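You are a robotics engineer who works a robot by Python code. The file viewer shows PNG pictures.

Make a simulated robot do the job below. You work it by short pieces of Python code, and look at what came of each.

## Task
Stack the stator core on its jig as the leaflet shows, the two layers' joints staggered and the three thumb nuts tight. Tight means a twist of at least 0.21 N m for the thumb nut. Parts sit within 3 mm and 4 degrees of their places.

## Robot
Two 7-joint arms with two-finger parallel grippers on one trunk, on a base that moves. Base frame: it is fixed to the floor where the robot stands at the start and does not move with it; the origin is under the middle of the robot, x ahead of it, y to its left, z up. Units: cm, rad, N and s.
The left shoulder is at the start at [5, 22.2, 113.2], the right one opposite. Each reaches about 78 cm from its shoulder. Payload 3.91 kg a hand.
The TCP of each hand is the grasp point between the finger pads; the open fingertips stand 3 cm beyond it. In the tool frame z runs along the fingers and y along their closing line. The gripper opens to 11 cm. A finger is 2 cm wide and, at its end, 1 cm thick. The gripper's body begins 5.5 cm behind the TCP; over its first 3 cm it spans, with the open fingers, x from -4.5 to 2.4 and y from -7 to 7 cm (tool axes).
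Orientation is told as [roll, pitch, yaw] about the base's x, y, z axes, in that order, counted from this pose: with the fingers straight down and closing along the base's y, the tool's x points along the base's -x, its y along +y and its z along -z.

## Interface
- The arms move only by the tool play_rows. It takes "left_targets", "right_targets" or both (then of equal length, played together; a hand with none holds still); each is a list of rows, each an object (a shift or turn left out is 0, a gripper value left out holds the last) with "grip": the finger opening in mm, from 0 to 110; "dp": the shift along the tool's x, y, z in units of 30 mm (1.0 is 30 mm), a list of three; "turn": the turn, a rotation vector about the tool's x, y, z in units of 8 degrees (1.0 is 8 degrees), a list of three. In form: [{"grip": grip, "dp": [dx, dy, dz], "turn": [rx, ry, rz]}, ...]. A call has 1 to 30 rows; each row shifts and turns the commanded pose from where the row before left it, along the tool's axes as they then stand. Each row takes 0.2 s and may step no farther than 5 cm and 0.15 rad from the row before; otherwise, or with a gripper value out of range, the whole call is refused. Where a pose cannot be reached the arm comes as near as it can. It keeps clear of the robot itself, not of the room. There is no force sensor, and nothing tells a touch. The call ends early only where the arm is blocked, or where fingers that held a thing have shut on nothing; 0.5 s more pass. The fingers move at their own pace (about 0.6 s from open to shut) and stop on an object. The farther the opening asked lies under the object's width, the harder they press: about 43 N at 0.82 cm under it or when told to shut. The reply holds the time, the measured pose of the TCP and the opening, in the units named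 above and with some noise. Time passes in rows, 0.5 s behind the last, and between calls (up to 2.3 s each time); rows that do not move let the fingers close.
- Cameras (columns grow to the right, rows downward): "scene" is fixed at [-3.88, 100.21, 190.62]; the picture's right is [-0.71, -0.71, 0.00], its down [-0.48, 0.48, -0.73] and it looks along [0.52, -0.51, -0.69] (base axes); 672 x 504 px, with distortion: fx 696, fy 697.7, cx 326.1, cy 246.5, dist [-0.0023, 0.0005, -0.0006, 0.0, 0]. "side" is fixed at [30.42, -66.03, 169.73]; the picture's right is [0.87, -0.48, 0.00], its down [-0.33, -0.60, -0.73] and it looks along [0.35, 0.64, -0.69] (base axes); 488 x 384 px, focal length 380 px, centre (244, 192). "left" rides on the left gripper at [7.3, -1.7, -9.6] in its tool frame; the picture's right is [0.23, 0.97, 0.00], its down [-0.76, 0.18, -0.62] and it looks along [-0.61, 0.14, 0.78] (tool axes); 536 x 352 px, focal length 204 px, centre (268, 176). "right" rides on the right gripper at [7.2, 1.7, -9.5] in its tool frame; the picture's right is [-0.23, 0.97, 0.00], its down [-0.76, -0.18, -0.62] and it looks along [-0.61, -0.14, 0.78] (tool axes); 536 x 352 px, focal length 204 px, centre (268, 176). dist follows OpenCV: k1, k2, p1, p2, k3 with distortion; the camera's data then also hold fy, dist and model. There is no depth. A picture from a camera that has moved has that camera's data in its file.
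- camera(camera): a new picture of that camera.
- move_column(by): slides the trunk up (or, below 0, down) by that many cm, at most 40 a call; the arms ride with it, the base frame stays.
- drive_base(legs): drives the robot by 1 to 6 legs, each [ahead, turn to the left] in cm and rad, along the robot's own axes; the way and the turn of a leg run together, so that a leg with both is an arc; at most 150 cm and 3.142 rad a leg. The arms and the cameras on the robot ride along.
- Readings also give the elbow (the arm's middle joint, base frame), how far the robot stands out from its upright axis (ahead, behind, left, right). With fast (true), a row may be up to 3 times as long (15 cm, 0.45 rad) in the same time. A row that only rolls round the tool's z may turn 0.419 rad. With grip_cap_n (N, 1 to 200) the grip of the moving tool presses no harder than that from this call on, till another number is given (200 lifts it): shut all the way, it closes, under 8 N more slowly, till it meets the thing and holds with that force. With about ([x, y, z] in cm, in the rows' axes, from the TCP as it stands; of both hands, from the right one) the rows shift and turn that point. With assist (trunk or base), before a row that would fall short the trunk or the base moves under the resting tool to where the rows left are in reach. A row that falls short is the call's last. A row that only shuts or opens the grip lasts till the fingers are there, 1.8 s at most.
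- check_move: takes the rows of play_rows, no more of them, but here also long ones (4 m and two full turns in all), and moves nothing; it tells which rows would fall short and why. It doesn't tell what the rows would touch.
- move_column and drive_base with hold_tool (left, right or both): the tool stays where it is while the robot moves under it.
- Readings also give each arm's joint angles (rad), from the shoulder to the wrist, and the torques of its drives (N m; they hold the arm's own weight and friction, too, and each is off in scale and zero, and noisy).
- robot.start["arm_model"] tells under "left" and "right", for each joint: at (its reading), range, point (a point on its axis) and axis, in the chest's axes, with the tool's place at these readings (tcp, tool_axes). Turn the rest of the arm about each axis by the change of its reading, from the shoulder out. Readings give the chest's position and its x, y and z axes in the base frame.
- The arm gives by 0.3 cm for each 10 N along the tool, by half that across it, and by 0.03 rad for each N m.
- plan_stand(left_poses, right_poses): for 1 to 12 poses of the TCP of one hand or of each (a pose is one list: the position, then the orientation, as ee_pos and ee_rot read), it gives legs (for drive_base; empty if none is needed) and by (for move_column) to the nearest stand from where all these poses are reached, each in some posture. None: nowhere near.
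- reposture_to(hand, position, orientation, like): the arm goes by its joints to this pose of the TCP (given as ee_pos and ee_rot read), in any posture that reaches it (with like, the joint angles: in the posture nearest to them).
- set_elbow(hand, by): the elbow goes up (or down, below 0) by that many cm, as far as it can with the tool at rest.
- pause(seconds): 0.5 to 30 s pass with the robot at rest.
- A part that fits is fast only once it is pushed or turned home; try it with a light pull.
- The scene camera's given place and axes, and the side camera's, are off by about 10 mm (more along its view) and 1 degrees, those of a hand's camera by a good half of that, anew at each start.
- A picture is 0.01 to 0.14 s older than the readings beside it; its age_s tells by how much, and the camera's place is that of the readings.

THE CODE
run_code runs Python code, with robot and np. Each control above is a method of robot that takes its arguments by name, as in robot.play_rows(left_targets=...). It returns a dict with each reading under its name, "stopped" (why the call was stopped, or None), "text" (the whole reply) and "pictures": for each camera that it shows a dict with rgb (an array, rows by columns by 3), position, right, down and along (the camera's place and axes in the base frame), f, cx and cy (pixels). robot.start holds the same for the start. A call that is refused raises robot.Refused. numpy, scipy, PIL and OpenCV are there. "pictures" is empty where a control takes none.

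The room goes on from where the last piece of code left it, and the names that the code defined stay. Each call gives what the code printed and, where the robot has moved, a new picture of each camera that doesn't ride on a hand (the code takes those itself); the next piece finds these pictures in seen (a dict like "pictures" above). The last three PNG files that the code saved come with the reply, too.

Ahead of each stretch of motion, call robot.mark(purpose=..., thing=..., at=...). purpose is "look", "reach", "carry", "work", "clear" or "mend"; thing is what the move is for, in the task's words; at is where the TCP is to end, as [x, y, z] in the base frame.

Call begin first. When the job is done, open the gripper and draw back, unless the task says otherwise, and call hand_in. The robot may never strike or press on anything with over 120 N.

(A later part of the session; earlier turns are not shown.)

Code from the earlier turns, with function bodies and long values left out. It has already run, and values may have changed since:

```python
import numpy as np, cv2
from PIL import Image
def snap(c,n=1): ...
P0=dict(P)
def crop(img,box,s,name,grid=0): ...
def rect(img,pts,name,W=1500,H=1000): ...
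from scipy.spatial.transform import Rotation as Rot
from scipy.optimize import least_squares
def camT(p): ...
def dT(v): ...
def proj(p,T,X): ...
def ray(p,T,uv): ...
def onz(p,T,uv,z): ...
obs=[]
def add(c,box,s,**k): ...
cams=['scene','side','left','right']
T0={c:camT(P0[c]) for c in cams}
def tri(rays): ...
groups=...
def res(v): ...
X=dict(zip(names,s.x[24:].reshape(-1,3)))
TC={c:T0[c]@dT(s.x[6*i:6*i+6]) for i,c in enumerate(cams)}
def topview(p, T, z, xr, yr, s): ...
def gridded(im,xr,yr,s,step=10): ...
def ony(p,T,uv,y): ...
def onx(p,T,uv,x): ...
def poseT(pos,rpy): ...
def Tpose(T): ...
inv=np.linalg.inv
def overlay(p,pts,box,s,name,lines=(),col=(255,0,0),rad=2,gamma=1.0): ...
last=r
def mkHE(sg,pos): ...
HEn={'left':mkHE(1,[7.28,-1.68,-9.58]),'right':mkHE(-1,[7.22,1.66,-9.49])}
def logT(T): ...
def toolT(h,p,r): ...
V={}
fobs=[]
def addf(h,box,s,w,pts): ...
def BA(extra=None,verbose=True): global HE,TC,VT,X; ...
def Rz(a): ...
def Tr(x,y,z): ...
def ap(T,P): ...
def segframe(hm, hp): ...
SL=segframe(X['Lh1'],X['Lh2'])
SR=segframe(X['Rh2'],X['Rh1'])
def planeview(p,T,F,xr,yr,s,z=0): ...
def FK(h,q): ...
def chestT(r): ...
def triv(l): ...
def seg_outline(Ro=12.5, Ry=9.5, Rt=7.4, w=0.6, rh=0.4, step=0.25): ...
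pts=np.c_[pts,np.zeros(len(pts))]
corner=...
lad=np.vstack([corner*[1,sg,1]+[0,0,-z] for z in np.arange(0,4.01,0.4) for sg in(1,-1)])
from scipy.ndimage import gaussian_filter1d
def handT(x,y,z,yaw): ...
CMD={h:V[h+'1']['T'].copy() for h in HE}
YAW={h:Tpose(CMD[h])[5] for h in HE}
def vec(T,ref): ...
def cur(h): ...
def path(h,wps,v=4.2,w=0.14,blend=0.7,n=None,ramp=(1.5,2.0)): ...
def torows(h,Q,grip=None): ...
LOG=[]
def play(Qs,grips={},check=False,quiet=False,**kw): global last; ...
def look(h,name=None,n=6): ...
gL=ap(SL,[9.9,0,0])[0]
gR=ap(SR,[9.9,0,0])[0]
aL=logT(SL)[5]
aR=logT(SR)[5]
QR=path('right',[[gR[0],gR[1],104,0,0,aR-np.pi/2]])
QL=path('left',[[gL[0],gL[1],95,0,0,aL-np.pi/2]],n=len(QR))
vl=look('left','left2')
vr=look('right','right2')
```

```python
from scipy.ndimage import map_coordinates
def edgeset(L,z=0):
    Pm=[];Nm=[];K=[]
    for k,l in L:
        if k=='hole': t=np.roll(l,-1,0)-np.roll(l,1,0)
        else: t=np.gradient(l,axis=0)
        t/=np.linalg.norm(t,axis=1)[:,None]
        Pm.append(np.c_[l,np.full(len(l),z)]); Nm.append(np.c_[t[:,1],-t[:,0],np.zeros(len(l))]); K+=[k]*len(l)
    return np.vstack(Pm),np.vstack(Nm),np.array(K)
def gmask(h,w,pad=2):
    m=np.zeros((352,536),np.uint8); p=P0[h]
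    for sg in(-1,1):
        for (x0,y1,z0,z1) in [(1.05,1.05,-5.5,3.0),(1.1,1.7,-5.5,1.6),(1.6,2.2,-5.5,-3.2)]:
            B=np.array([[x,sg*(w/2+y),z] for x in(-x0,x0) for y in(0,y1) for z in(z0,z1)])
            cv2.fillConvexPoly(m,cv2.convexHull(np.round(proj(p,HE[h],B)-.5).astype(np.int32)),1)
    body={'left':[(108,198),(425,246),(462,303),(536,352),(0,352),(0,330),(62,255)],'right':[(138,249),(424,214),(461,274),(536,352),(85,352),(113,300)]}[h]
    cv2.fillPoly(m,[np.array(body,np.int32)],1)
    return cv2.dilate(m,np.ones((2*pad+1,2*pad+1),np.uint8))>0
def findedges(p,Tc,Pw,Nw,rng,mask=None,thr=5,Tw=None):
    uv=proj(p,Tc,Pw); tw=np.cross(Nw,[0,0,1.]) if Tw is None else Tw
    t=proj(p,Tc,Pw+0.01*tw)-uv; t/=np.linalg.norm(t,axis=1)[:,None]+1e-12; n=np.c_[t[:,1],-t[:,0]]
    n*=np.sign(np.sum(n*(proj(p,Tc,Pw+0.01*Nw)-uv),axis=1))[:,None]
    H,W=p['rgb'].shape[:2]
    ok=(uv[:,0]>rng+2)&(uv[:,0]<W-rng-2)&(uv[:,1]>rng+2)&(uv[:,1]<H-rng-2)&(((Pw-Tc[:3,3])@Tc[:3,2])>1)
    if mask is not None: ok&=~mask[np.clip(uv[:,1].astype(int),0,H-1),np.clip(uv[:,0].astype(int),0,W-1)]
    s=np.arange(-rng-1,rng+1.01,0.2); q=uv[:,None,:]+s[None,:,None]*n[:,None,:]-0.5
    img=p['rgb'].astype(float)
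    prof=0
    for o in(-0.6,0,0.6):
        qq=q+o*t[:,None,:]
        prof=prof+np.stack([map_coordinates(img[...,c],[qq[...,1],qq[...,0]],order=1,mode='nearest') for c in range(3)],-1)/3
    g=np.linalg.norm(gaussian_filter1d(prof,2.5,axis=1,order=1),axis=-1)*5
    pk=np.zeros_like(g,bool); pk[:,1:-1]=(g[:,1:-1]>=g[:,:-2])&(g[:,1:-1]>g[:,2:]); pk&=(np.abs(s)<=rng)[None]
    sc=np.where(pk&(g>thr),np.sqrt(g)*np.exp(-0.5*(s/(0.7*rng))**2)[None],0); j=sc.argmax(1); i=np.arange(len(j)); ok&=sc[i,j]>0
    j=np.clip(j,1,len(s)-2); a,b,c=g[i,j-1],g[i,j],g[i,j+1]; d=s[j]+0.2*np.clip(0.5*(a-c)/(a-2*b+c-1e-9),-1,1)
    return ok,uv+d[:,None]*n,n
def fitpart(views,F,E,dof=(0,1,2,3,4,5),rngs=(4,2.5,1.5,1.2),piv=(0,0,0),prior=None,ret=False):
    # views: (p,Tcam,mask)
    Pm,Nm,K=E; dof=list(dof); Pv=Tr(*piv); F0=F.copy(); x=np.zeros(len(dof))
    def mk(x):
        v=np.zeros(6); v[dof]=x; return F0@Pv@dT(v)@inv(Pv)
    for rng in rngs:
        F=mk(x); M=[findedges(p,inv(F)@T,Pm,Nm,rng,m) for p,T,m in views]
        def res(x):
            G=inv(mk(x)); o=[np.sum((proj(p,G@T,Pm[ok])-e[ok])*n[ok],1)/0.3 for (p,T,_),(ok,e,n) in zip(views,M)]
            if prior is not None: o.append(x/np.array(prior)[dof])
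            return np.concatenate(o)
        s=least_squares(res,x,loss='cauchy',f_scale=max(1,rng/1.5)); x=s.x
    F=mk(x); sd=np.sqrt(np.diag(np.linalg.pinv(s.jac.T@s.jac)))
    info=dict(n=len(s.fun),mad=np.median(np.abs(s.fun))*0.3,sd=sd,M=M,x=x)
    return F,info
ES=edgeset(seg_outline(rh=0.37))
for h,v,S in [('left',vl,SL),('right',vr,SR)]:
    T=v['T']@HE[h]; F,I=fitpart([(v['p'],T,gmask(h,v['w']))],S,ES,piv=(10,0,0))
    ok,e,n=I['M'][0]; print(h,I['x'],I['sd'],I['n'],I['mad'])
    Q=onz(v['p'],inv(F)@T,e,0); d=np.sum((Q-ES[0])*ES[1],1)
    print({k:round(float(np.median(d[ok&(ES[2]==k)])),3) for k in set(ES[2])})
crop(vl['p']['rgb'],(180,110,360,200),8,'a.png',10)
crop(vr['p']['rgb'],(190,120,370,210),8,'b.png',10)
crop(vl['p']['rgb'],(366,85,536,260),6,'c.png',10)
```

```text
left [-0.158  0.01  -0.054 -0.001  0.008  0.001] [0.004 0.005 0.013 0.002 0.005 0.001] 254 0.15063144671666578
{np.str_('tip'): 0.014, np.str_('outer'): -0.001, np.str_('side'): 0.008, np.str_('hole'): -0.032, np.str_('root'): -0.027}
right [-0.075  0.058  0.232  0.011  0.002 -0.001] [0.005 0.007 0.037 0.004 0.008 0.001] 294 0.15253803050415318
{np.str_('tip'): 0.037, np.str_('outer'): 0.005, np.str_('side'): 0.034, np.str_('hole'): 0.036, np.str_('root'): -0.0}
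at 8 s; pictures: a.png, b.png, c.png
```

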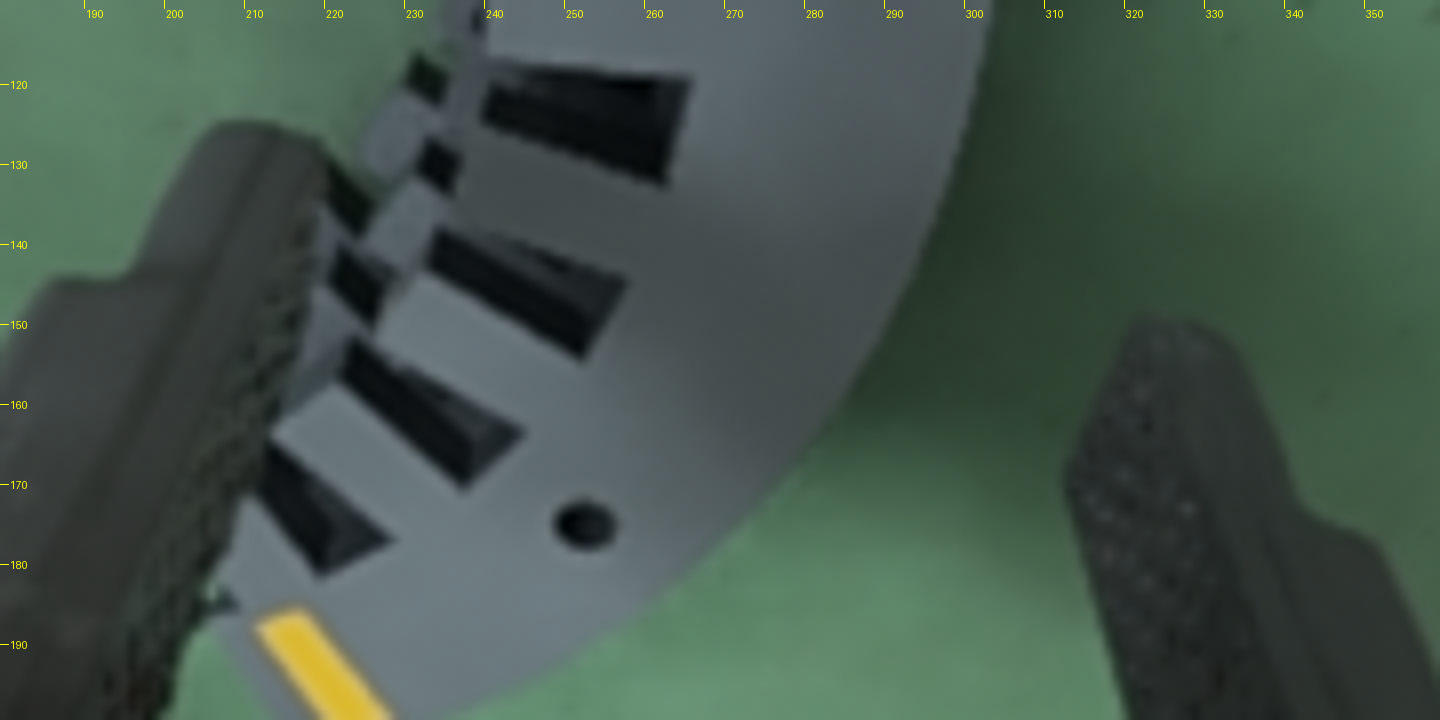

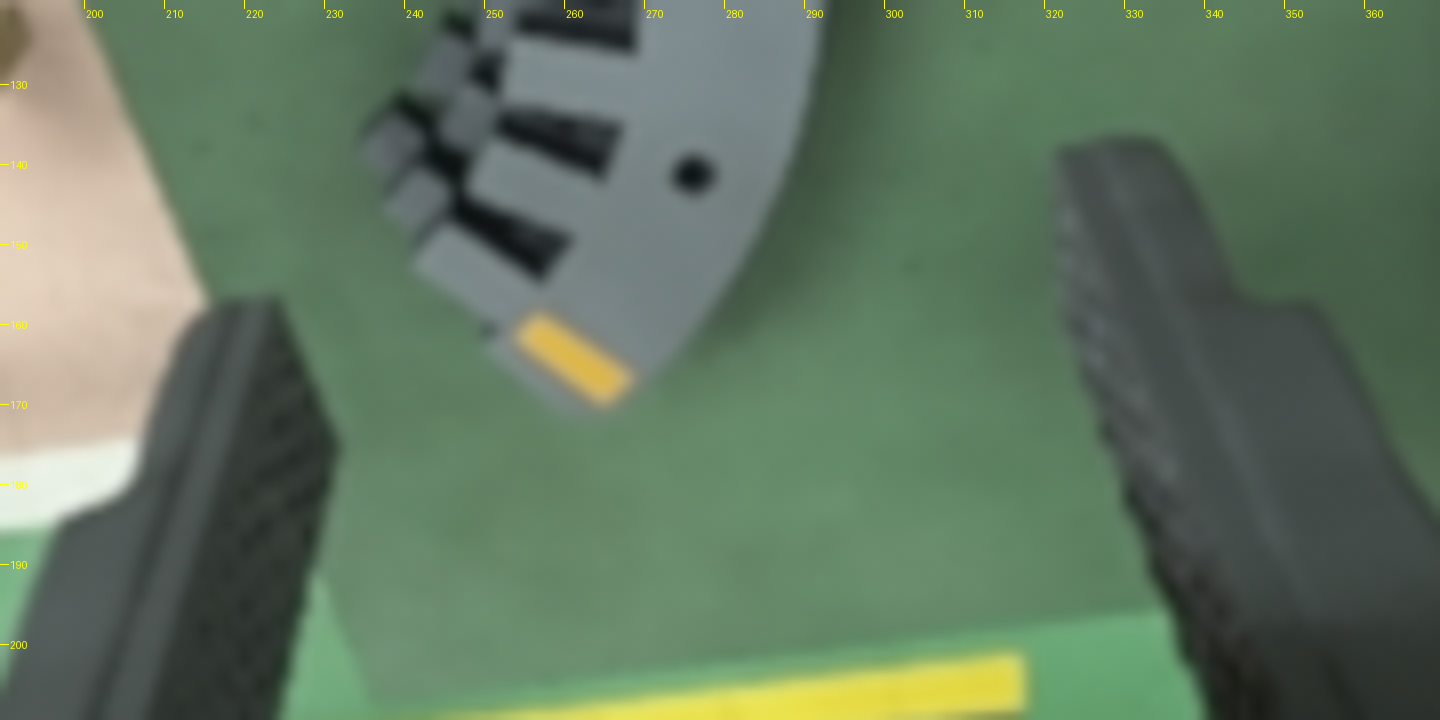

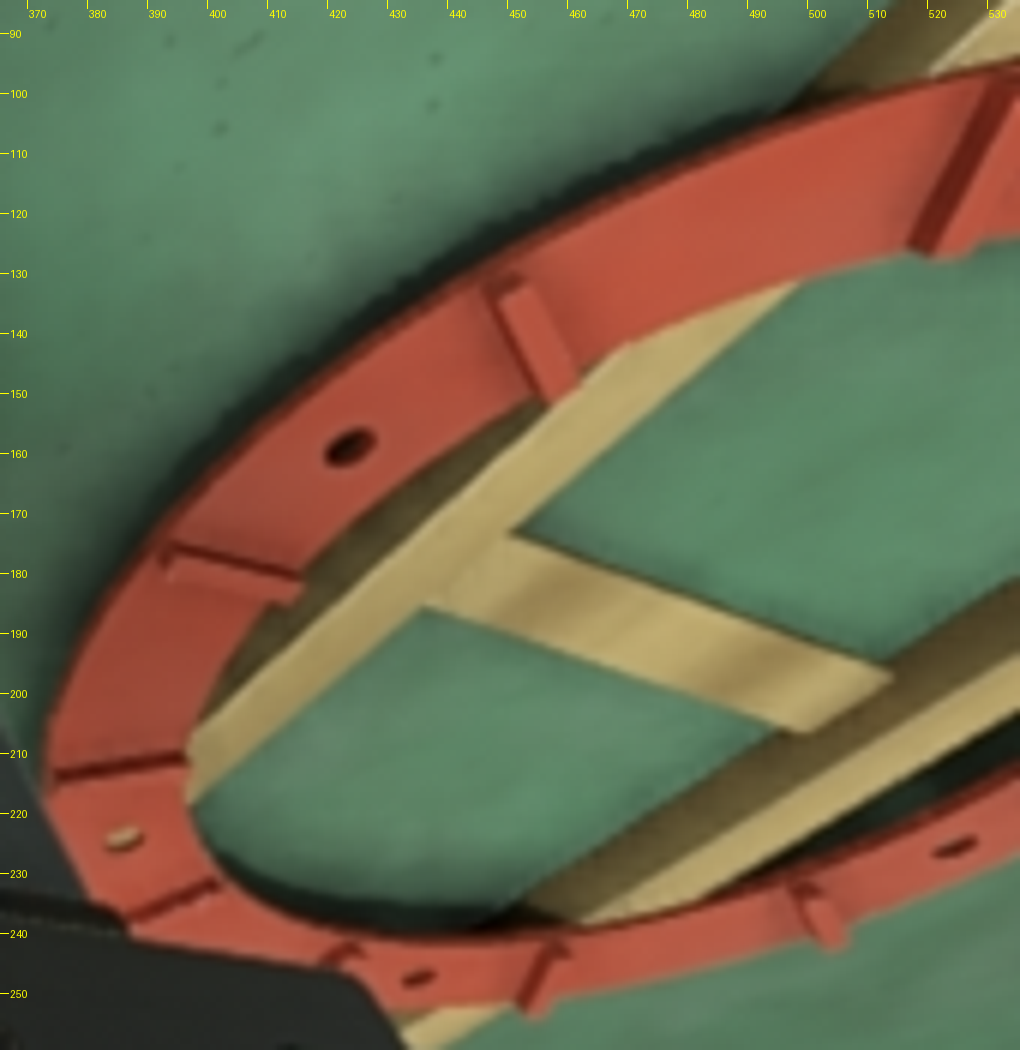

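```python
ES=edgeset(seg_outline(rh=0.39,Ry=9.52))
add('left2',(366,85),6,r1=(350,447),r0=(123,838),r5=(419,978),r4=(955,848))
add('left2',(180,110),8,Lh1=(585,525))
add('right2',(190,120),8,Rh2=(692,175),Ry2=(573,360))
add('right2',(0,0),3,u1=(1190,439),u2=(1577,438))
addf('left',(180,110),8,7.2,{(1,-1):(326,139),(1,1):(1138,313),(-1,1):(1061,476)})
addf('right',(190,120),8,7.2,{(1,-1):(279,297),(-1,-1):(343,445),(1,1):(1055,148),(-1,1):(1063,330)})
PARTS={'SL':SL,'SR':SR}; eobs=[]
def addedges(k,part,E,F=None):
    v=V[k]; T=VT[k] if k in VT else v['T']@HE[v['c']]
    m=gmask(v['c'],v.get('w',11.0)) if v['c'] in HE else None
    F,I=fitpart([(v['p'],T,m)],PARTS[part] if F is None else F,E,piv=E[0].mean(0),prior=[.3,.3,.3,.01,.01,.03],rngs=(2.5,1.5,1.0))
    ok,e,n=I['M'][0]; eobs.append((k,part,E[0][ok],e[ok],n[ok])); print(k,part,I['x'],I['n'],round(I['mad'],3))
for k,pt in [('left2','SL'),('left1','SL'),('scene','SL'),('right2','SR'),('right1','SR')]: addedges(k,pt,ES)
from scipy.sparse import lil_matrix
def BA(verbose=1):
    global X,TC,HE,VT,FX
    names=sorted({o[1] for o in obs if sum(q[1]==o[1] for q in obs)>1})
    used={o[0] for o in obs}|{e[0] for e in eobs}
    hv=[k for k in V if V[k]['c'] in HEn and k in used]; pn=list(PARTS)
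    n0=24+6*len(hv); n1=n0+2+4*len(pn)
    def unpack(v):
        he={'left':HEn['left']@dT(v[12:18]),'right':HEn['right']@dT(v[18:24])}
        D={c:T0[c]@dT(v[6*i:6*i+6]) for i,c in enumerate(cams[:2])}
        for j,k in enumerate(hv): D[k]=V[k]['T']@dT(v[24+6*j:30+6*j])@he[V[k]['c']]
        Pp={k:PARTS[k]@Tr(*v[n0+2+4*j:n0+5+4*j])@Rz(v[n0+5+4*j]) for j,k in enumerate(pn)}
        return he,D,dict(zip(names,v[n1:].reshape(-1,3))),Pp
    byv={k:[(n,uv) for c,n,uv in obs if c==k and n in names] for k in V}
    def res(v):
        he,D,Xx,Pp=unpack(v)
        out=[((proj(V[k]['p'],D[k],np.array([Xx[n] for n,_ in l]))-np.array([uv for _,uv in l]))/0.25).ravel() for k,l in byv.items() if l]
        for k,pt,Pm,e,n in eobs: out.append(np.sum((proj(V[k]['p'],D[k],ap(Pp[pt],Pm))-e)*n,1)/0.7)
        for i in range(4):
            k=1 if i<2 else 0.8
            out.append(v[6*i:6*i+3]/(0.8*k)); out.append(v[6*i+3:6*i+6]/(0.014*k))
        for j in range(len(hv)):
            out.append(v[24+6*j:27+6*j]/0.04); out.append(v[27+6*j:30+6*j]/0.0008)
        for g in groups:
            z=np.array([Xx[n][2] for n in g if n in Xx]); out.append((z-z.mean())/0.02)
        out.append([(Pp['SL'][2,3]-Pp['SR'][2,3])/0.01,(Pp['SL'][2,3]-Xx['Lh1'][2])/0.03])
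        for h,sx,sy,w,uv in fobs:
            out.append((proj(P0[h],he[h],np.array([sx*(1+v[n0]),sy*(w/2+v[n0+1]),3.]))[0]-uv)/0.4)
        out.append([v[n0]/0.1,v[n0+1]/0.2])
        return np.concatenate(out)
    _,D,_,_=unpack(np.zeros(n1+3*len(names)))
    X0=np.array([tri([(D[c][:3,3],ray(V[c]['p'],D[c],uv)[0]) for c,m,uv in obs if m==n]) for n in names])
    s=least_squares(res,np.r_[np.zeros(n1),X0.ravel()],x_scale='jac',max_nfev=6)
    s=least_squares(res,s.x,loss='soft_l1',f_scale=1.5,x_scale='jac',max_nfev=15)
    HE,VT,X,Pp=unpack(s.x); TC={c:VT[c] for c in cams[:2]}; PARTS.update(Pp); FX=s.x[n0:n0+2]
    C=np.sqrt(np.diag(inv(s.jac.T@s.jac)))
    print(s.cost,len(s.fun)); print(s.x[:n0].reshape(-1,6),FX,C[n0:n0+2]); print('sd',C[12:24].reshape(2,6))
    for h in HE: print(h,HE[h][:3,3])
    for k in PARTS: print(k,logT(PARTS[k]))
    if verbose>1:
        for i,n in enumerate(names): print(n,X[n])
        for h,sx,sy,w,uv in fobs: print(h,sx,sy,w,proj(P0[h],HE[h],np.array([sx*(1+FX[0]),sy*(w/2+FX[1]),3.]))[0]-uv)
BA(2)
```

```text
left2 SL [-0.162  0.008 -0.042 -0.001  0.004  0.   ] 262 0.149
left1 SL [ 0.02   0.026 -0.057  0.001 -0.     0.   ] 295 0.093
scene SL [-0.02   0.044  0.023  0.001  0.    -0.001] 297 0.088
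right2 SR [-0.079  0.058  0.25   0.011 -0.    -0.002] 296 0.154
right1 SR [-0.005  0.395  0.435  0.014  0.002 -0.   ] 299 0.229
194.5160958211506 1851
[[-0.458  0.607 -0.012 -0.011 -0.007  0.017]
 [ 0.429 -0.044 -0.158 -0.005 -0.006  0.004]
 [-0.046 -0.154 -0.396 -0.003 -0.007 -0.006]
 [-0.499 -0.723 -1.338 -0.005  0.003 -0.012]
 [ 0.011  0.023 -0.027  0.    -0.    -0.001]
 [ 0.036 -0.03  -0.004 -0.     0.     0.   ]
 [ 0.021  0.017  0.008  0.     0.    -0.   ]
 [-0.015  0.037 -0.007 -0.    -0.     0.   ]
 [-0.04   0.033 -0.025  0.    -0.     0.   ]
 [-0.014  0.014  0.086  0.    -0.     0.   ]] [-0.023  0.062] [0.012 0.022]
sd [[0.02  0.025 0.071 0.001 0.001 0.001]
 [0.02  0.024 0.068 0.001 0.001 0.001]]
left [ 7.627 -1.807 -9.794]
right [  8.695   1.488 -10.086]
SL [47.339 50.298 88.5    0.     0.     0.12 ]
SR [ 47.419 -19.836  88.503   0.      0.      0.033]
Lh1 [57.454 45.977 88.497]
Lh2 [56.133 56.873 88.503]
Ly1 [54.88  42.193 88.502]
Ly2 [52.723 59.971 88.499]
Rh1 [ 56.735 -14.057  88.505]
Rh2 [ 57.093 -25.015  88.509]
Ry1 [ 53.591 -10.732  88.501]
Ry2 [ 54.192 -28.596  88.496]
b0 [64.847 -2.74  85.901]
b180 [64.921 27.684 85.903]
g150 [71.247 23.386 87.709]
g270 [52.375 12.498 87.708]
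g30 [71.266  1.567 87.706]
la [66.086 17.64  86.957]
lb [66.095  7.336 86.948]
lc [63.877  7.375 86.91 ]
ld [63.817 17.63  86.951]
n1 [50.345 36.355 86.393]
n2 [105.605  58.371  86.39 ]
p180 [64.986 23.457 89.668]
p300 [55.439  6.978 89.671]
p60 [74.465  6.958 89.679]
r0 [77.864 42.539 86.53 ]
r1 [74.145 52.903 86.565]
r2 [81.209 61.329 86.573]
r3 [91.947 59.34  86.548]
r4 [95.786 49.077 86.565]
r5 [88.737 40.672 86.567]
s0 [65.018  1.5   92.689]
s120 [74.507 17.944 92.687]
s240 [55.478 17.95  92.69 ]
u0 [ 86.815 -15.119  87.325]
u1 [ 74.575 -29.691  87.325]
u2 [ 93.3   -33.034  87.332]
left 1 -1 11.0 [0.3  0.28]
left -1 -1 11.0 [-0.052 -1.174]
left 1 1 11.0 [-0.475 -0.093]
left -1 1 11.0 [-0.391 -0.058]
right 1 -1 11.0 [-0.356  0.019]
right -1 -1 11.0 [-0.228  0.497]
right 1 1 11.0 [0.494 0.077]
right -1 1 11.0 [0.093 0.016]
left 1 -1 7.2 [0.097 0.016]
left 1 1 7.2 [ 0.107 -0.155]
left -1 1 7.2 [0.042 0.412]
right 1 -1 7.2 [-0.133 -0.412]
right -1 -1 7.2 [0.003 0.497]
right 1 1 7.2 [-0.374  0.172]
right -1 1 7.2 [-0.031 -0.567]
at 8 s; pictures: none, as the robot has not moved
```

```python
SL=PARTS['SL']; SR=PARTS['SR']
cs=np.vstack([ap(Rz(np.radians(-52.5+15*k)),[[7.4,.6,0],[9.5,.6,0]]) for k in range(8)])
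T=VT['left2']; p=vl['p']
lines=[]
for t in (0,1.0):
    uv=proj(p,T,ap(SL,cs-[0,0,t])); lines+=[(uv[2*i],uv[2*i+1]) for i in range(8)]
overlay(p,proj(p,T,ap(SL,cs-[0,0,1.2])),(195,70,295,200),9,'a.png',lines=lines,gamma=0.55);
```

```text
at 8 s; pictures: a.png
```

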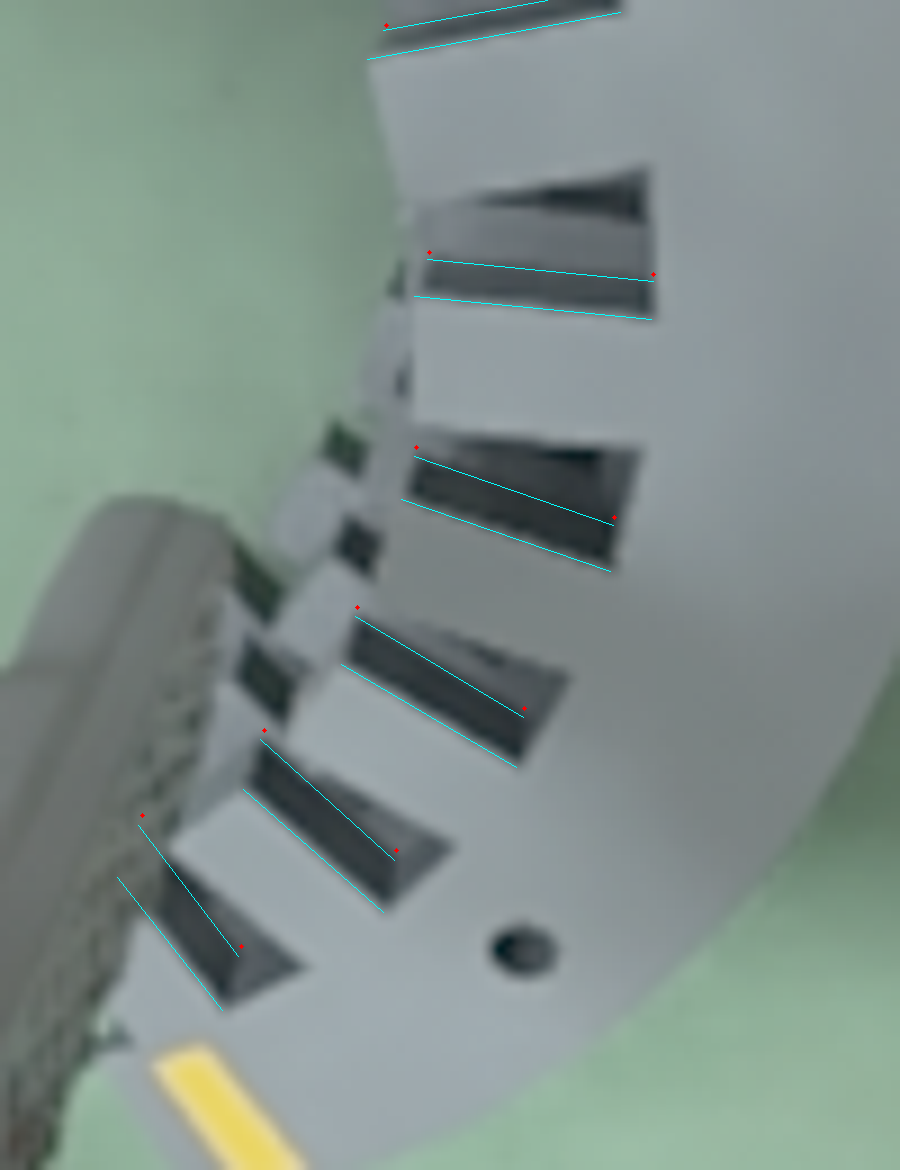

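```python
gL=ap(SL,[9.915,0,0])[0]; aL=logT(SL)[5]
def meas(v): return vec(v['T'],YAW[v['c']])
bias=cur('left')-vec(VT['left2']@inv(HE['left']),YAW['left']); print(bias)
tgt=np.array([gL[0],gL[1],gL[2]+2.25,0,0,aL-np.pi/2])
Q=path('left',[tgt+bias],v=2.0); Q=np.vstack([Q,Q[-1:]])
play({'left':Q},{'left':[68]*(len(Q)-1)+[0]})
def showseg(v,F,name='l.png',extra=None):
    T=v['T']@HE[v['c']]; q=[proj(v['p'],T,ap(F,ES[0]))]
    if extra is not None: q.append(proj(v['p'],T,extra))
    overlay(v['p'],np.vstack(q),(0,0,536,260),3,name,rad=1,gamma=0.8)
def rpy(F): return np.r_[F[:3,3],Rot.from_matrix(F[:3,:3]).as_euler('xyz')]
v=look('left','left3'); T=v['T']@HE['left']
F,I=fitpart([(v['p'],T,gmask('left',v['w']))],SL,ES,piv=(10,0,0)); print(I['x'],I['sd'],I['n'],I['mad'])
G=inv(v['T'])@F; print(G, meas(v)-tgt); showseg(v,F)
```

```text
[-0.018  0.058  0.069  0.004 -0.002  0.002]
left 5 rows t 10.2 cmd [57.164 51.547 90.819  0.004 -0.002 -1.449] err [-0.004 -0.017  0.091 -0.003 -0.001 -0.002] w 5.18
   q [0.473, 1.812, -0.738, 2.208, 1.599, -1.241, -0.93] tau [3.75, 8.5, 5.13, -1.19, -0.04, -0.18, 0.08] el [32.81, 63.2, 119.29] chest [27.37, 12.17, 113.31]
[ 0.01   0.019 -0.011 -0.003  0.01   0.001] [0.005 0.005 0.011 0.002 0.006 0.001] 194 0.15727734716510836
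[[ 0.     1.     0.001 -0.047]
 [ 1.    -0.     0.011 -9.909]
 [ 0.011  0.001 -1.     2.255]
 [ 0.     0.     0.     1.   ]] [-0.006  0.068  0.107  0.001 -0.002  0.001]
at 10 s; pictures: scene, side, l.png
```

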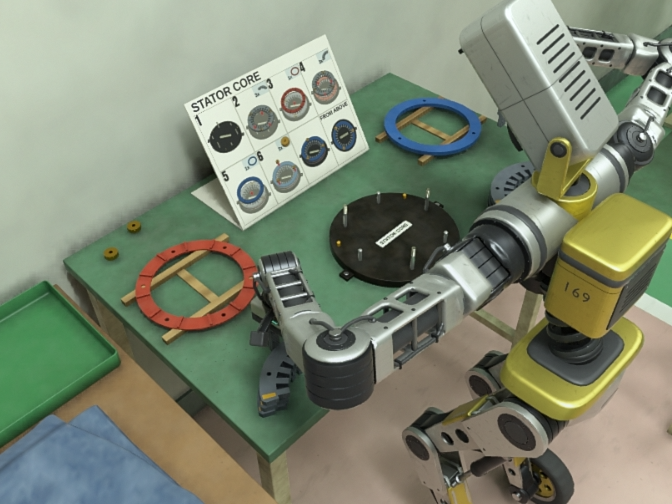

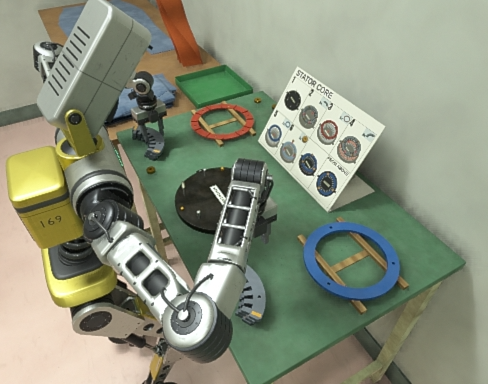

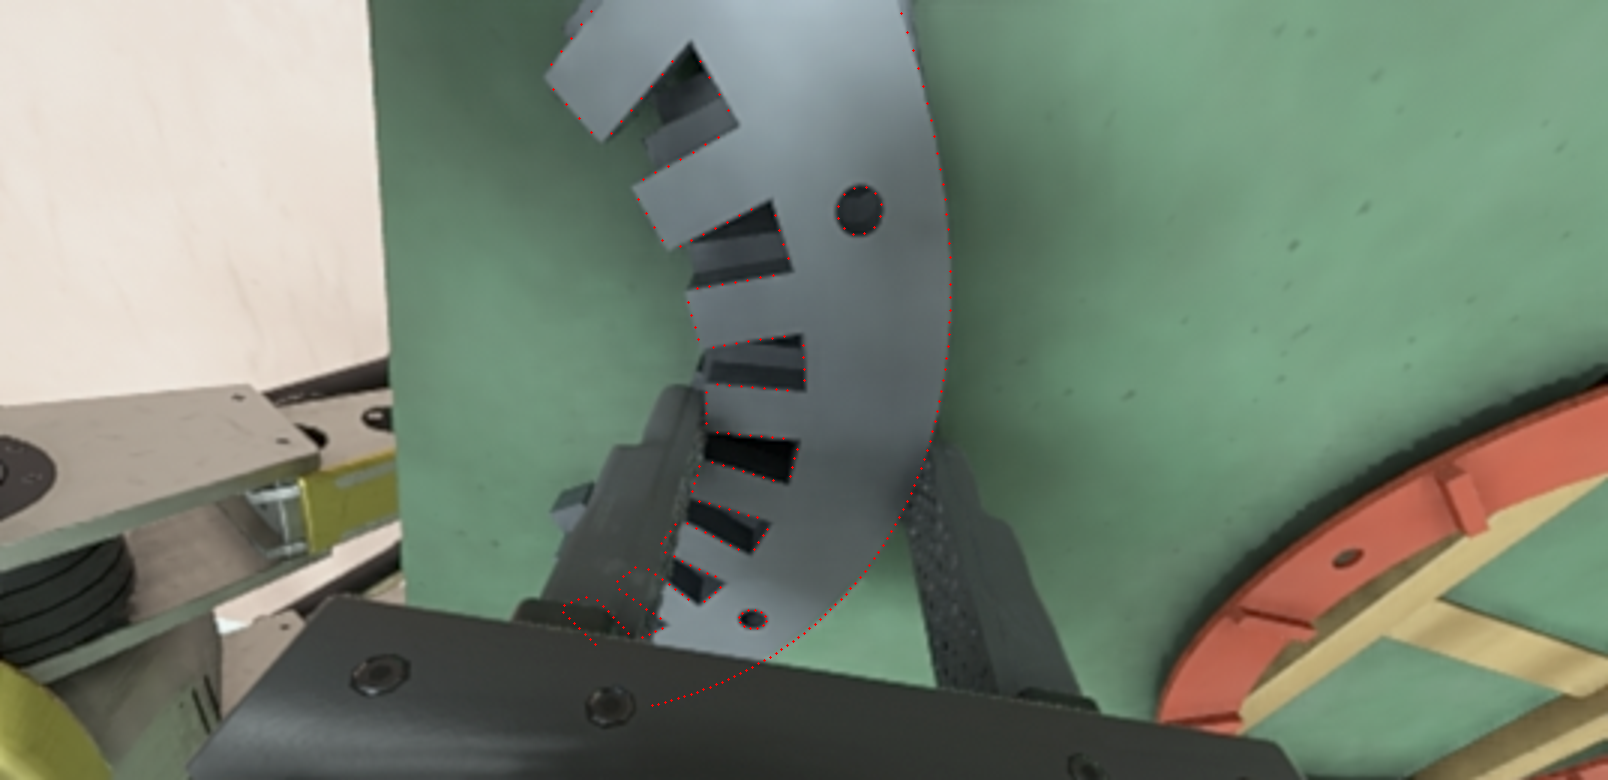

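```python
def jigframe():
    ang={'s0':-90,'p60':-30,'s120':30,'p180':90,'s240':150,'p300':210}
    Pn=np.array([X[k][:2] for k in ang]); c=Pn.mean(0)
    a=np.mean([(np.arctan2(*(X[k][:2]-c)[::-1])-np.radians(t)+np.pi)%(2*np.pi)-np.pi for k,t in ang.items()])
    return Tr(c[0],c[1],86.9)@Rz(a)
J=jigframe(); print(logT(J))
def flat(G):
    # nearest in-hand pose with the part's face square to the tool
    c=ap(G,[10,0,0])[0]; a=np.arctan2(G[1,0],G[0,0]); H=Rz(a)@np.diag([1.,-1,-1,1]); H[:3,3]=c-H[:3,:3]@[10,0,0]; return H
G=flat(G); v3=v
hov=vec(J@Tr(0,0,5.8+0.8+1.0)@inv(G),-np.pi/2); print(hov)
robot.mark(purpose='carry',thing='first segment of the lower layer',at=[float(hov[0]),float(hov[1]),90.3])
c=cur('left')
Q=path('left',[c+[0,0,8,0,0,0],hov+bias+[0,0,2,0,0,0],hov+bias],v=3.8,ramp=(3,3),blend=0.5)
play({'left':Q})
v=look('left','left4'); T=v['T']@HE['left']
F,I=fitpart([(v['p'],T,gmask('left',v['w']))],v['T']@G,ES,piv=(10,0,0)); print(I['x'],I['sd'],I['n'],I['mad'])
print(rpy(inv(J)@F)); showseg(v,F,extra=np.array([X[k] for k in X if k[0] in 'spglb']))
```

```text
[64.982 12.464 86.9    0.     0.    -0.   ]
[74.892 12.504 96.868  0.     0.    -1.572]
left 17 rows t 14.2 cmd [74.873 12.562 96.937  0.004 -0.002 -1.57 ] err [ 0.027 -0.102 -0.107  0.003  0.    -0.   ] w 5.18
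   q [1.527, 0.232, -1.405, 1.417, 1.497, -1.714, -0.368] tau [16.0, 0.46, 7.88, 0.64, 0.04, 0.04, 0.08] el [62.81, 38.59, 111.76] chest [27.35, 12.08, 112.85]
[ 0.006 -0.003  0.004 -0.002  0.018 -0.001] [0.005 0.004 0.009 0.002 0.005 0.001] 194 0.12431294748276783
[ 0.035 -0.108  7.764 -0.004  0.012  0.002]
at 14 s; pictures: scene, side, l.png
```

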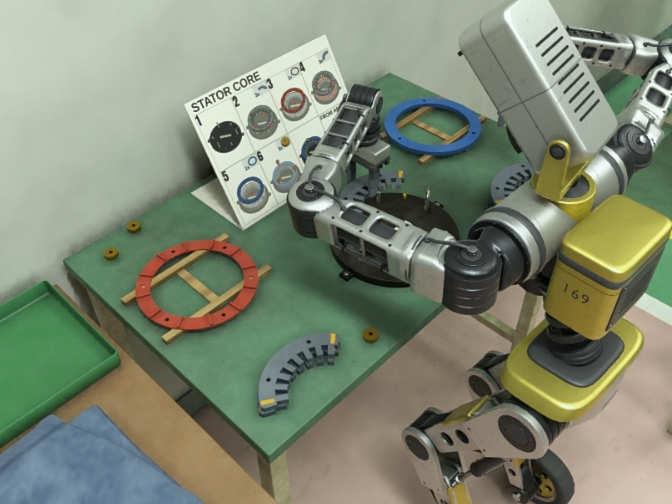

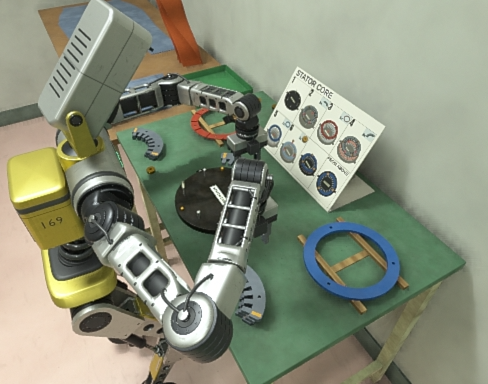

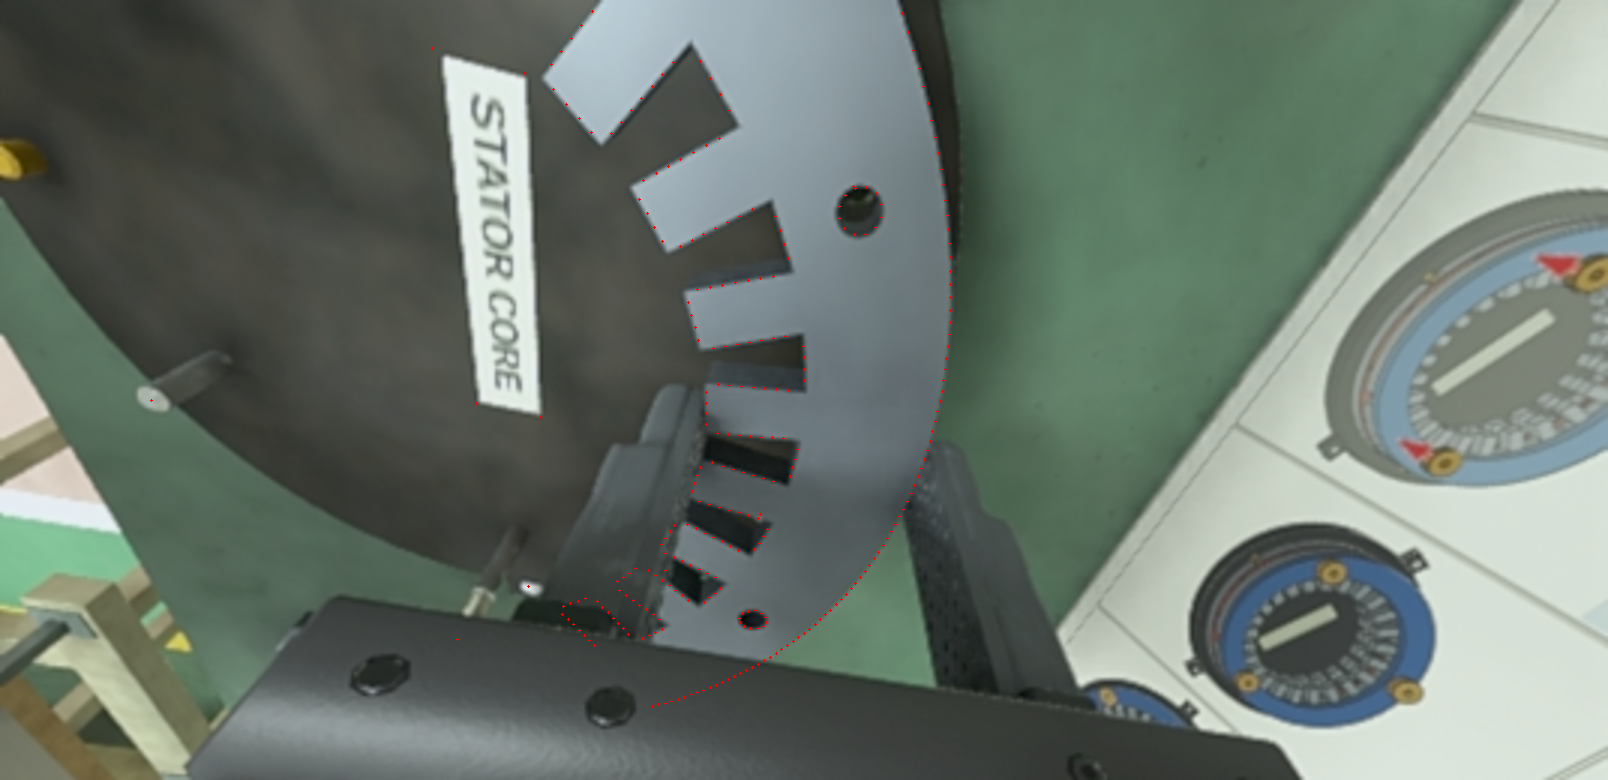

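```python
def circ(c,r,n=24): 
    a=np.linspace(0,2*np.pi,n,endpoint=False); return np.array(c)+np.c_[r*np.cos(a),r*np.sin(a),0*a]
def pol(r,deg,z=0): return np.array([r*np.cos(np.radians(deg)),r*np.sin(np.radians(deg)),z])
p=v['p']
a=overlay(p,proj(p,T,np.vstack([circ(X['s120'],0.35),ap(F,circ(pol(11,30,-1),0.4,12))])),(266,50,306,90),14,None,rad=1,gamma=0.5)
b=overlay(p,[],(266,50,306,90),14,None,rad=1,gamma=0.5)
Image.fromarray(np.hstack([a,b])).save('a.png')
overlay(p,[],(0,10,200,215),6,'b.png',gamma=0.7)
xr,yr=(-16,16),(-16,16)
Image.fromarray(np.hstack([gridded(planeview(V[k]['p'],VT[k] if k in VT else T,J,xr,yr,25),xr,yr,25,5) for k in ['right1','left4']])).save('c.png')
```

```text
at 14 s; pictures: a.png, b.png, c.png
```

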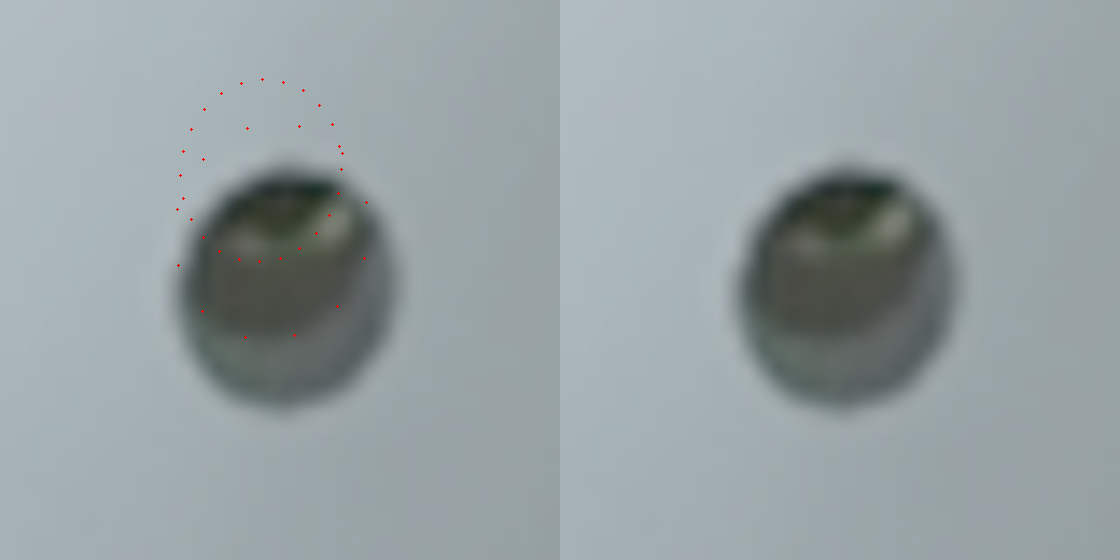

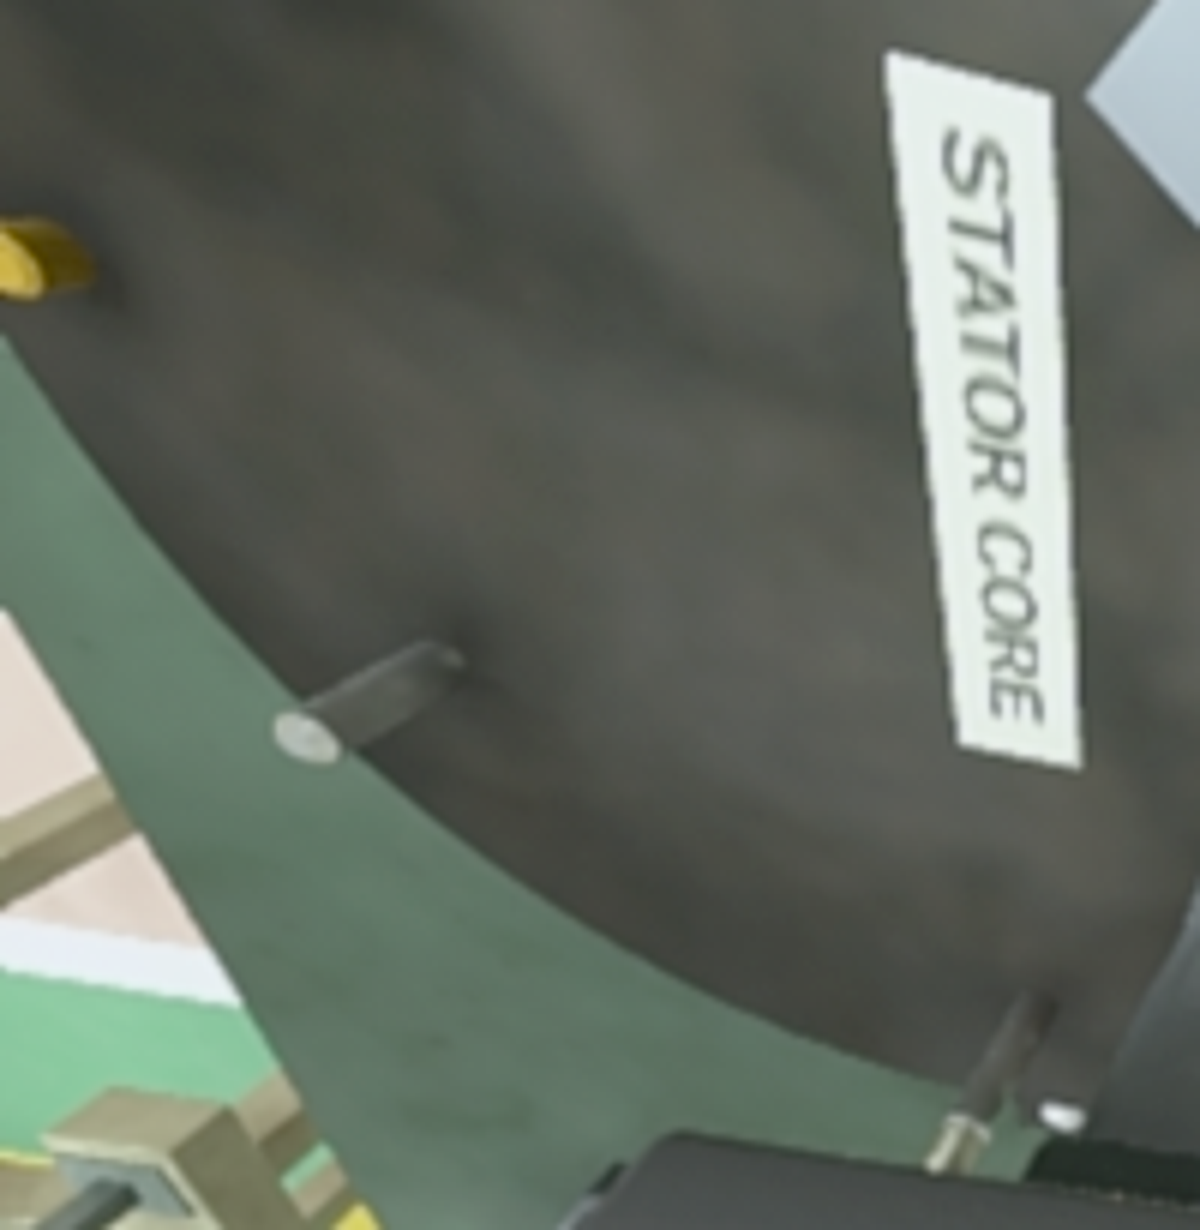

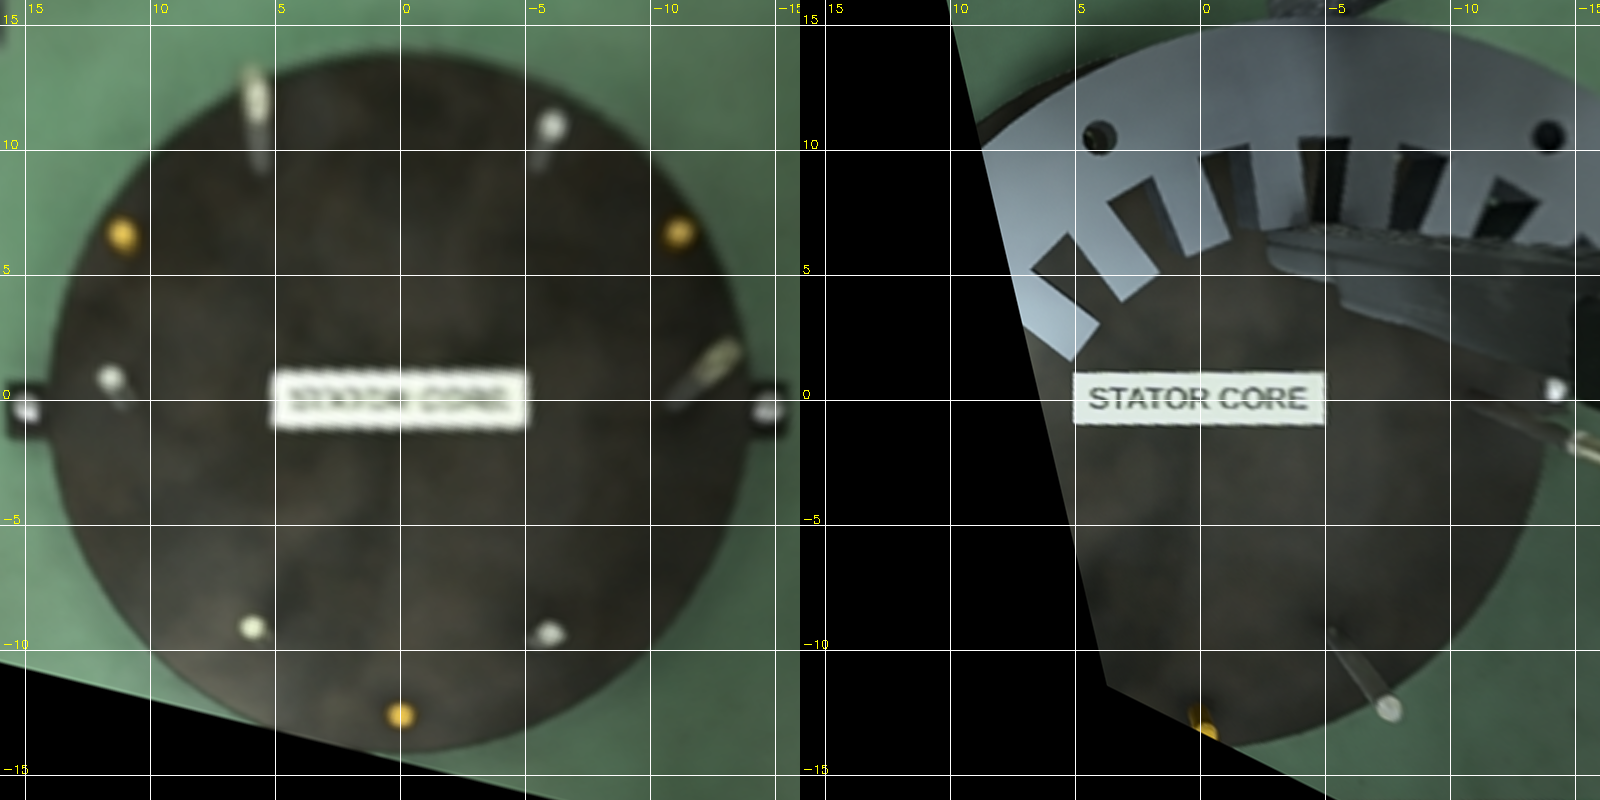

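```python
def jig_edges(cam=None):
    L=[]; a,b=1.02,5.02
    ys=np.linspace(-4.7,4.7,25); xs=np.linspace(-.75,.75,8)
    L+=[('lab',np.c_[0*ys+a,ys]),('lab',np.c_[0*ys-a,-ys]),('labe',np.c_[-xs,0*xs+b]),('labe',np.c_[xs,0*xs-b])]
    E=[edgeset(L,0.02)]
    t=np.radians(np.arange(0,360,3.)); e=edgeset([('rim',np.c_[14*np.cos(t),14*np.sin(t)])],0)
    k=np.abs(e[0][:,0])>2.5
    if cam is not None: k&=np.sum((e[0]-cam)*e[1],1)>0
    E.append(tuple(x[k] for x in e))
    for d in(-30,90,210):
        c=circ(pol(11,d,2.75),0.4,12); E.append((c,(c-pol(11,d,2.75))/0.4,np.array(['pin']*12)))
    return tuple(np.concatenate([e[i] for e in E]) for i in range(3))
def segmask(p,T,F,pad=3,Ri=7.3,Ro=12.5,half=60,th=1.0):
    m=np.zeros(p['rgb'].shape[:2],np.uint8)
    for a in np.arange(-half,half,5):
        B=ap(F,[pol(r,b,z) for r in(Ri,Ro) for b in(a,a+5) for z in(0,-th)])
        if ((B-T[:3,3])@T[:3,2]).min()<0.5: continue
        cv2.fillConvexPoly(m,cv2.convexHull(np.round(proj(p,T,B)-.5).astype(np.int32)),1)
    return cv2.dilate(m,np.ones((2*pad+1,2*pad+1),np.uint8))>0
def resid(p,T,F,E,M):
    ok,e,n=M; Ti=inv(F)@T; d_=ray(p,Ti,e); Q=Ti[:3,3]+d_*((E[0][:,2]-Ti[2,3])/d_[:,2])[:,None]; d=np.sum((Q-E[0])*E[1],1)
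    return {str(k):(round(float(np.median(d[ok&(E[2]==k)])),3),int((ok&(E[2]==k)).sum())) for k in set(E[2]) if (ok&(E[2]==k)).any()}
PARTS['J']=J
def addedges(k,part,E,mask=None,rngs=(2.5,1.5,1.0)):
    v=V[k]; T=VT[k] if k in VT else v['T']@HE[v['c']]
    m=gmask(v['c'],v.get('w',11.0)) if v['c'] in HE else None
    if mask is not None: m=m|mask
    F,I=fitpart([(v['p'],T,m)],PARTS[part],E,piv=E[0].mean(0),prior=[.3,.3,.3,.01,.01,.03],rngs=rngs)
    ok,e,n=I['M'][0]; eobs.append((k,part,E[0][ok],e[ok],n[ok])); print(k,part,I['x'],I['n'],round(I['mad'],3),resid(v['p'],T,F,E,I['M'][0]))
F4=F; G4=inv(v['T']@HE['left'])@F
for k in ['scene','side','right','right1','left1','left4']:
    Tk=VT[k] if k in VT else T
    addedges(k,'J',jig_edges((inv(J)@Tk)[:3,3]),segmask(p,T,F) if k=='left4' else None)
obs[:]=[o for o in obs if o[1] not in('la','lb','lc','ld')]; groups[:]=[g for g in groups if 'la' not in g]
add('left4',(0,10),6,p300=(307,737),p60=(1062,1115))
addedges('left3','SL',ES)
add('left3',(0,0),3,r1=(1348,558))
BA(1); print(logT(jigframe()),[ap(inv(PARTS['J']),X[k])[0] for k in ['s0','s120','s240','p60','p180','p300']])
```

```text
scene J [-0.304  0.405  0.42   0.002  0.004  0.002] 148 0.129 {'lab': (0.044, 50), 'labe': (0.032, 16), 'rim': (-0.006, 51), 'pin': (0.004, 25)}
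side J [-0.107 -0.149  0.13  -0.004 -0.002  0.004] 167 0.186 {'lab': (0.134, 50), 'labe': (0.164, 16), 'rim': (-0.015, 59), 'pin': (0.054, 36)}
right J [-0.674 -0.024  0.549 -0.002  0.008  0.006] 131 0.178 {'lab': (0.097, 45), 'labe': (0.063, 16), 'rim': (0.002, 40), 'pin': (0.092, 24)}
right1 J [-0.128  0.041  0.265  0.001  0.007 -0.004] 204 0.165 {'lab': (0.113, 50), 'labe': (0.077, 16), 'rim': (-0.002, 96), 'pin': (0.018, 36)}
left1 J [-0.147  0.324  0.373  0.003  0.006  0.   ] 126 0.18 {'lab': (0.053, 50), 'labe': (0.05, 16), 'rim': (-0.007, 30), 'pin': (0.007, 24)}
left4 J [ 0.107  0.075  0.103  0.004 -0.003 -0.002] 112 0.105 {'lab': (0.011, 50), 'labe': (-0.007, 15), 'rim': (0.0, 29), 'pin': (0.022, 12)}
left3 SL [ 0.008  0.016  0.005 -0.002  0.007  0.001] 197 0.164 {'tip': (0.008, 12), 'outer': (-0.002, 54), 'side': (0.002, 78), 'hole': (-0.024, 24), 'root': (-0.02, 23)}
1178.2326655374802 2868
[[-1.049  0.627  0.713 -0.009 -0.001  0.019]
 [-0.432 -0.617 -0.334 -0.011  0.001  0.007]
 [ 0.25  -0.175 -0.174 -0.003 -0.024 -0.011]
 [-0.391 -0.754 -1.224 -0.006 -0.003 -0.009]
 [-0.001  0.038 -0.005 -0.01   0.    -0.001]
 [ 0.064 -0.366 -0.045 -0.013  0.002 -0.001]
 [ 0.067  0.145 -0.012 -0.     0.001 -0.001]
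 [ 0.07  -0.035  0.046 -0.    -0.    -0.   ]
 [-0.241  0.036 -0.259 -0.009  0.    -0.001]
 [-0.008 -0.167 -0.065 -0.001 -0.001  0.   ]
 [-0.228 -0.011 -0.241 -0.003  0.    -0.   ]
 [-0.188 -0.311 -0.204 -0.017  0.    -0.002]] [-0.038  0.005] [0.012 0.028]
sd [[0.053 0.027 0.087 0.001 0.003 0.002]
 [0.023 0.025 0.085 0.001 0.001 0.001]]
left [ 7.575 -1.492 -9.606]
right [ 8.626  1.583 -9.977]
SL [47.438 50.03  88.572  0.     0.     0.115]
SR [ 47.198 -19.846  88.575   0.      0.      0.026]
J [64.869 12.269 87.     0.     0.    -0.007]
[64.817 12.288 86.9    0.     0.    -0.009] [array([  0.046, -10.915,   5.856]), array([9.429, 5.477, 5.84 ]), array([-9.45 ,  5.46 ,  5.847]), array([ 9.397, -5.521,  2.83 ]), array([-0.057, 10.973,  2.89 ]), array([-9.676, -5.361,  3.04 ])]
at 14 s; pictures: none, as the robot has not moved
```

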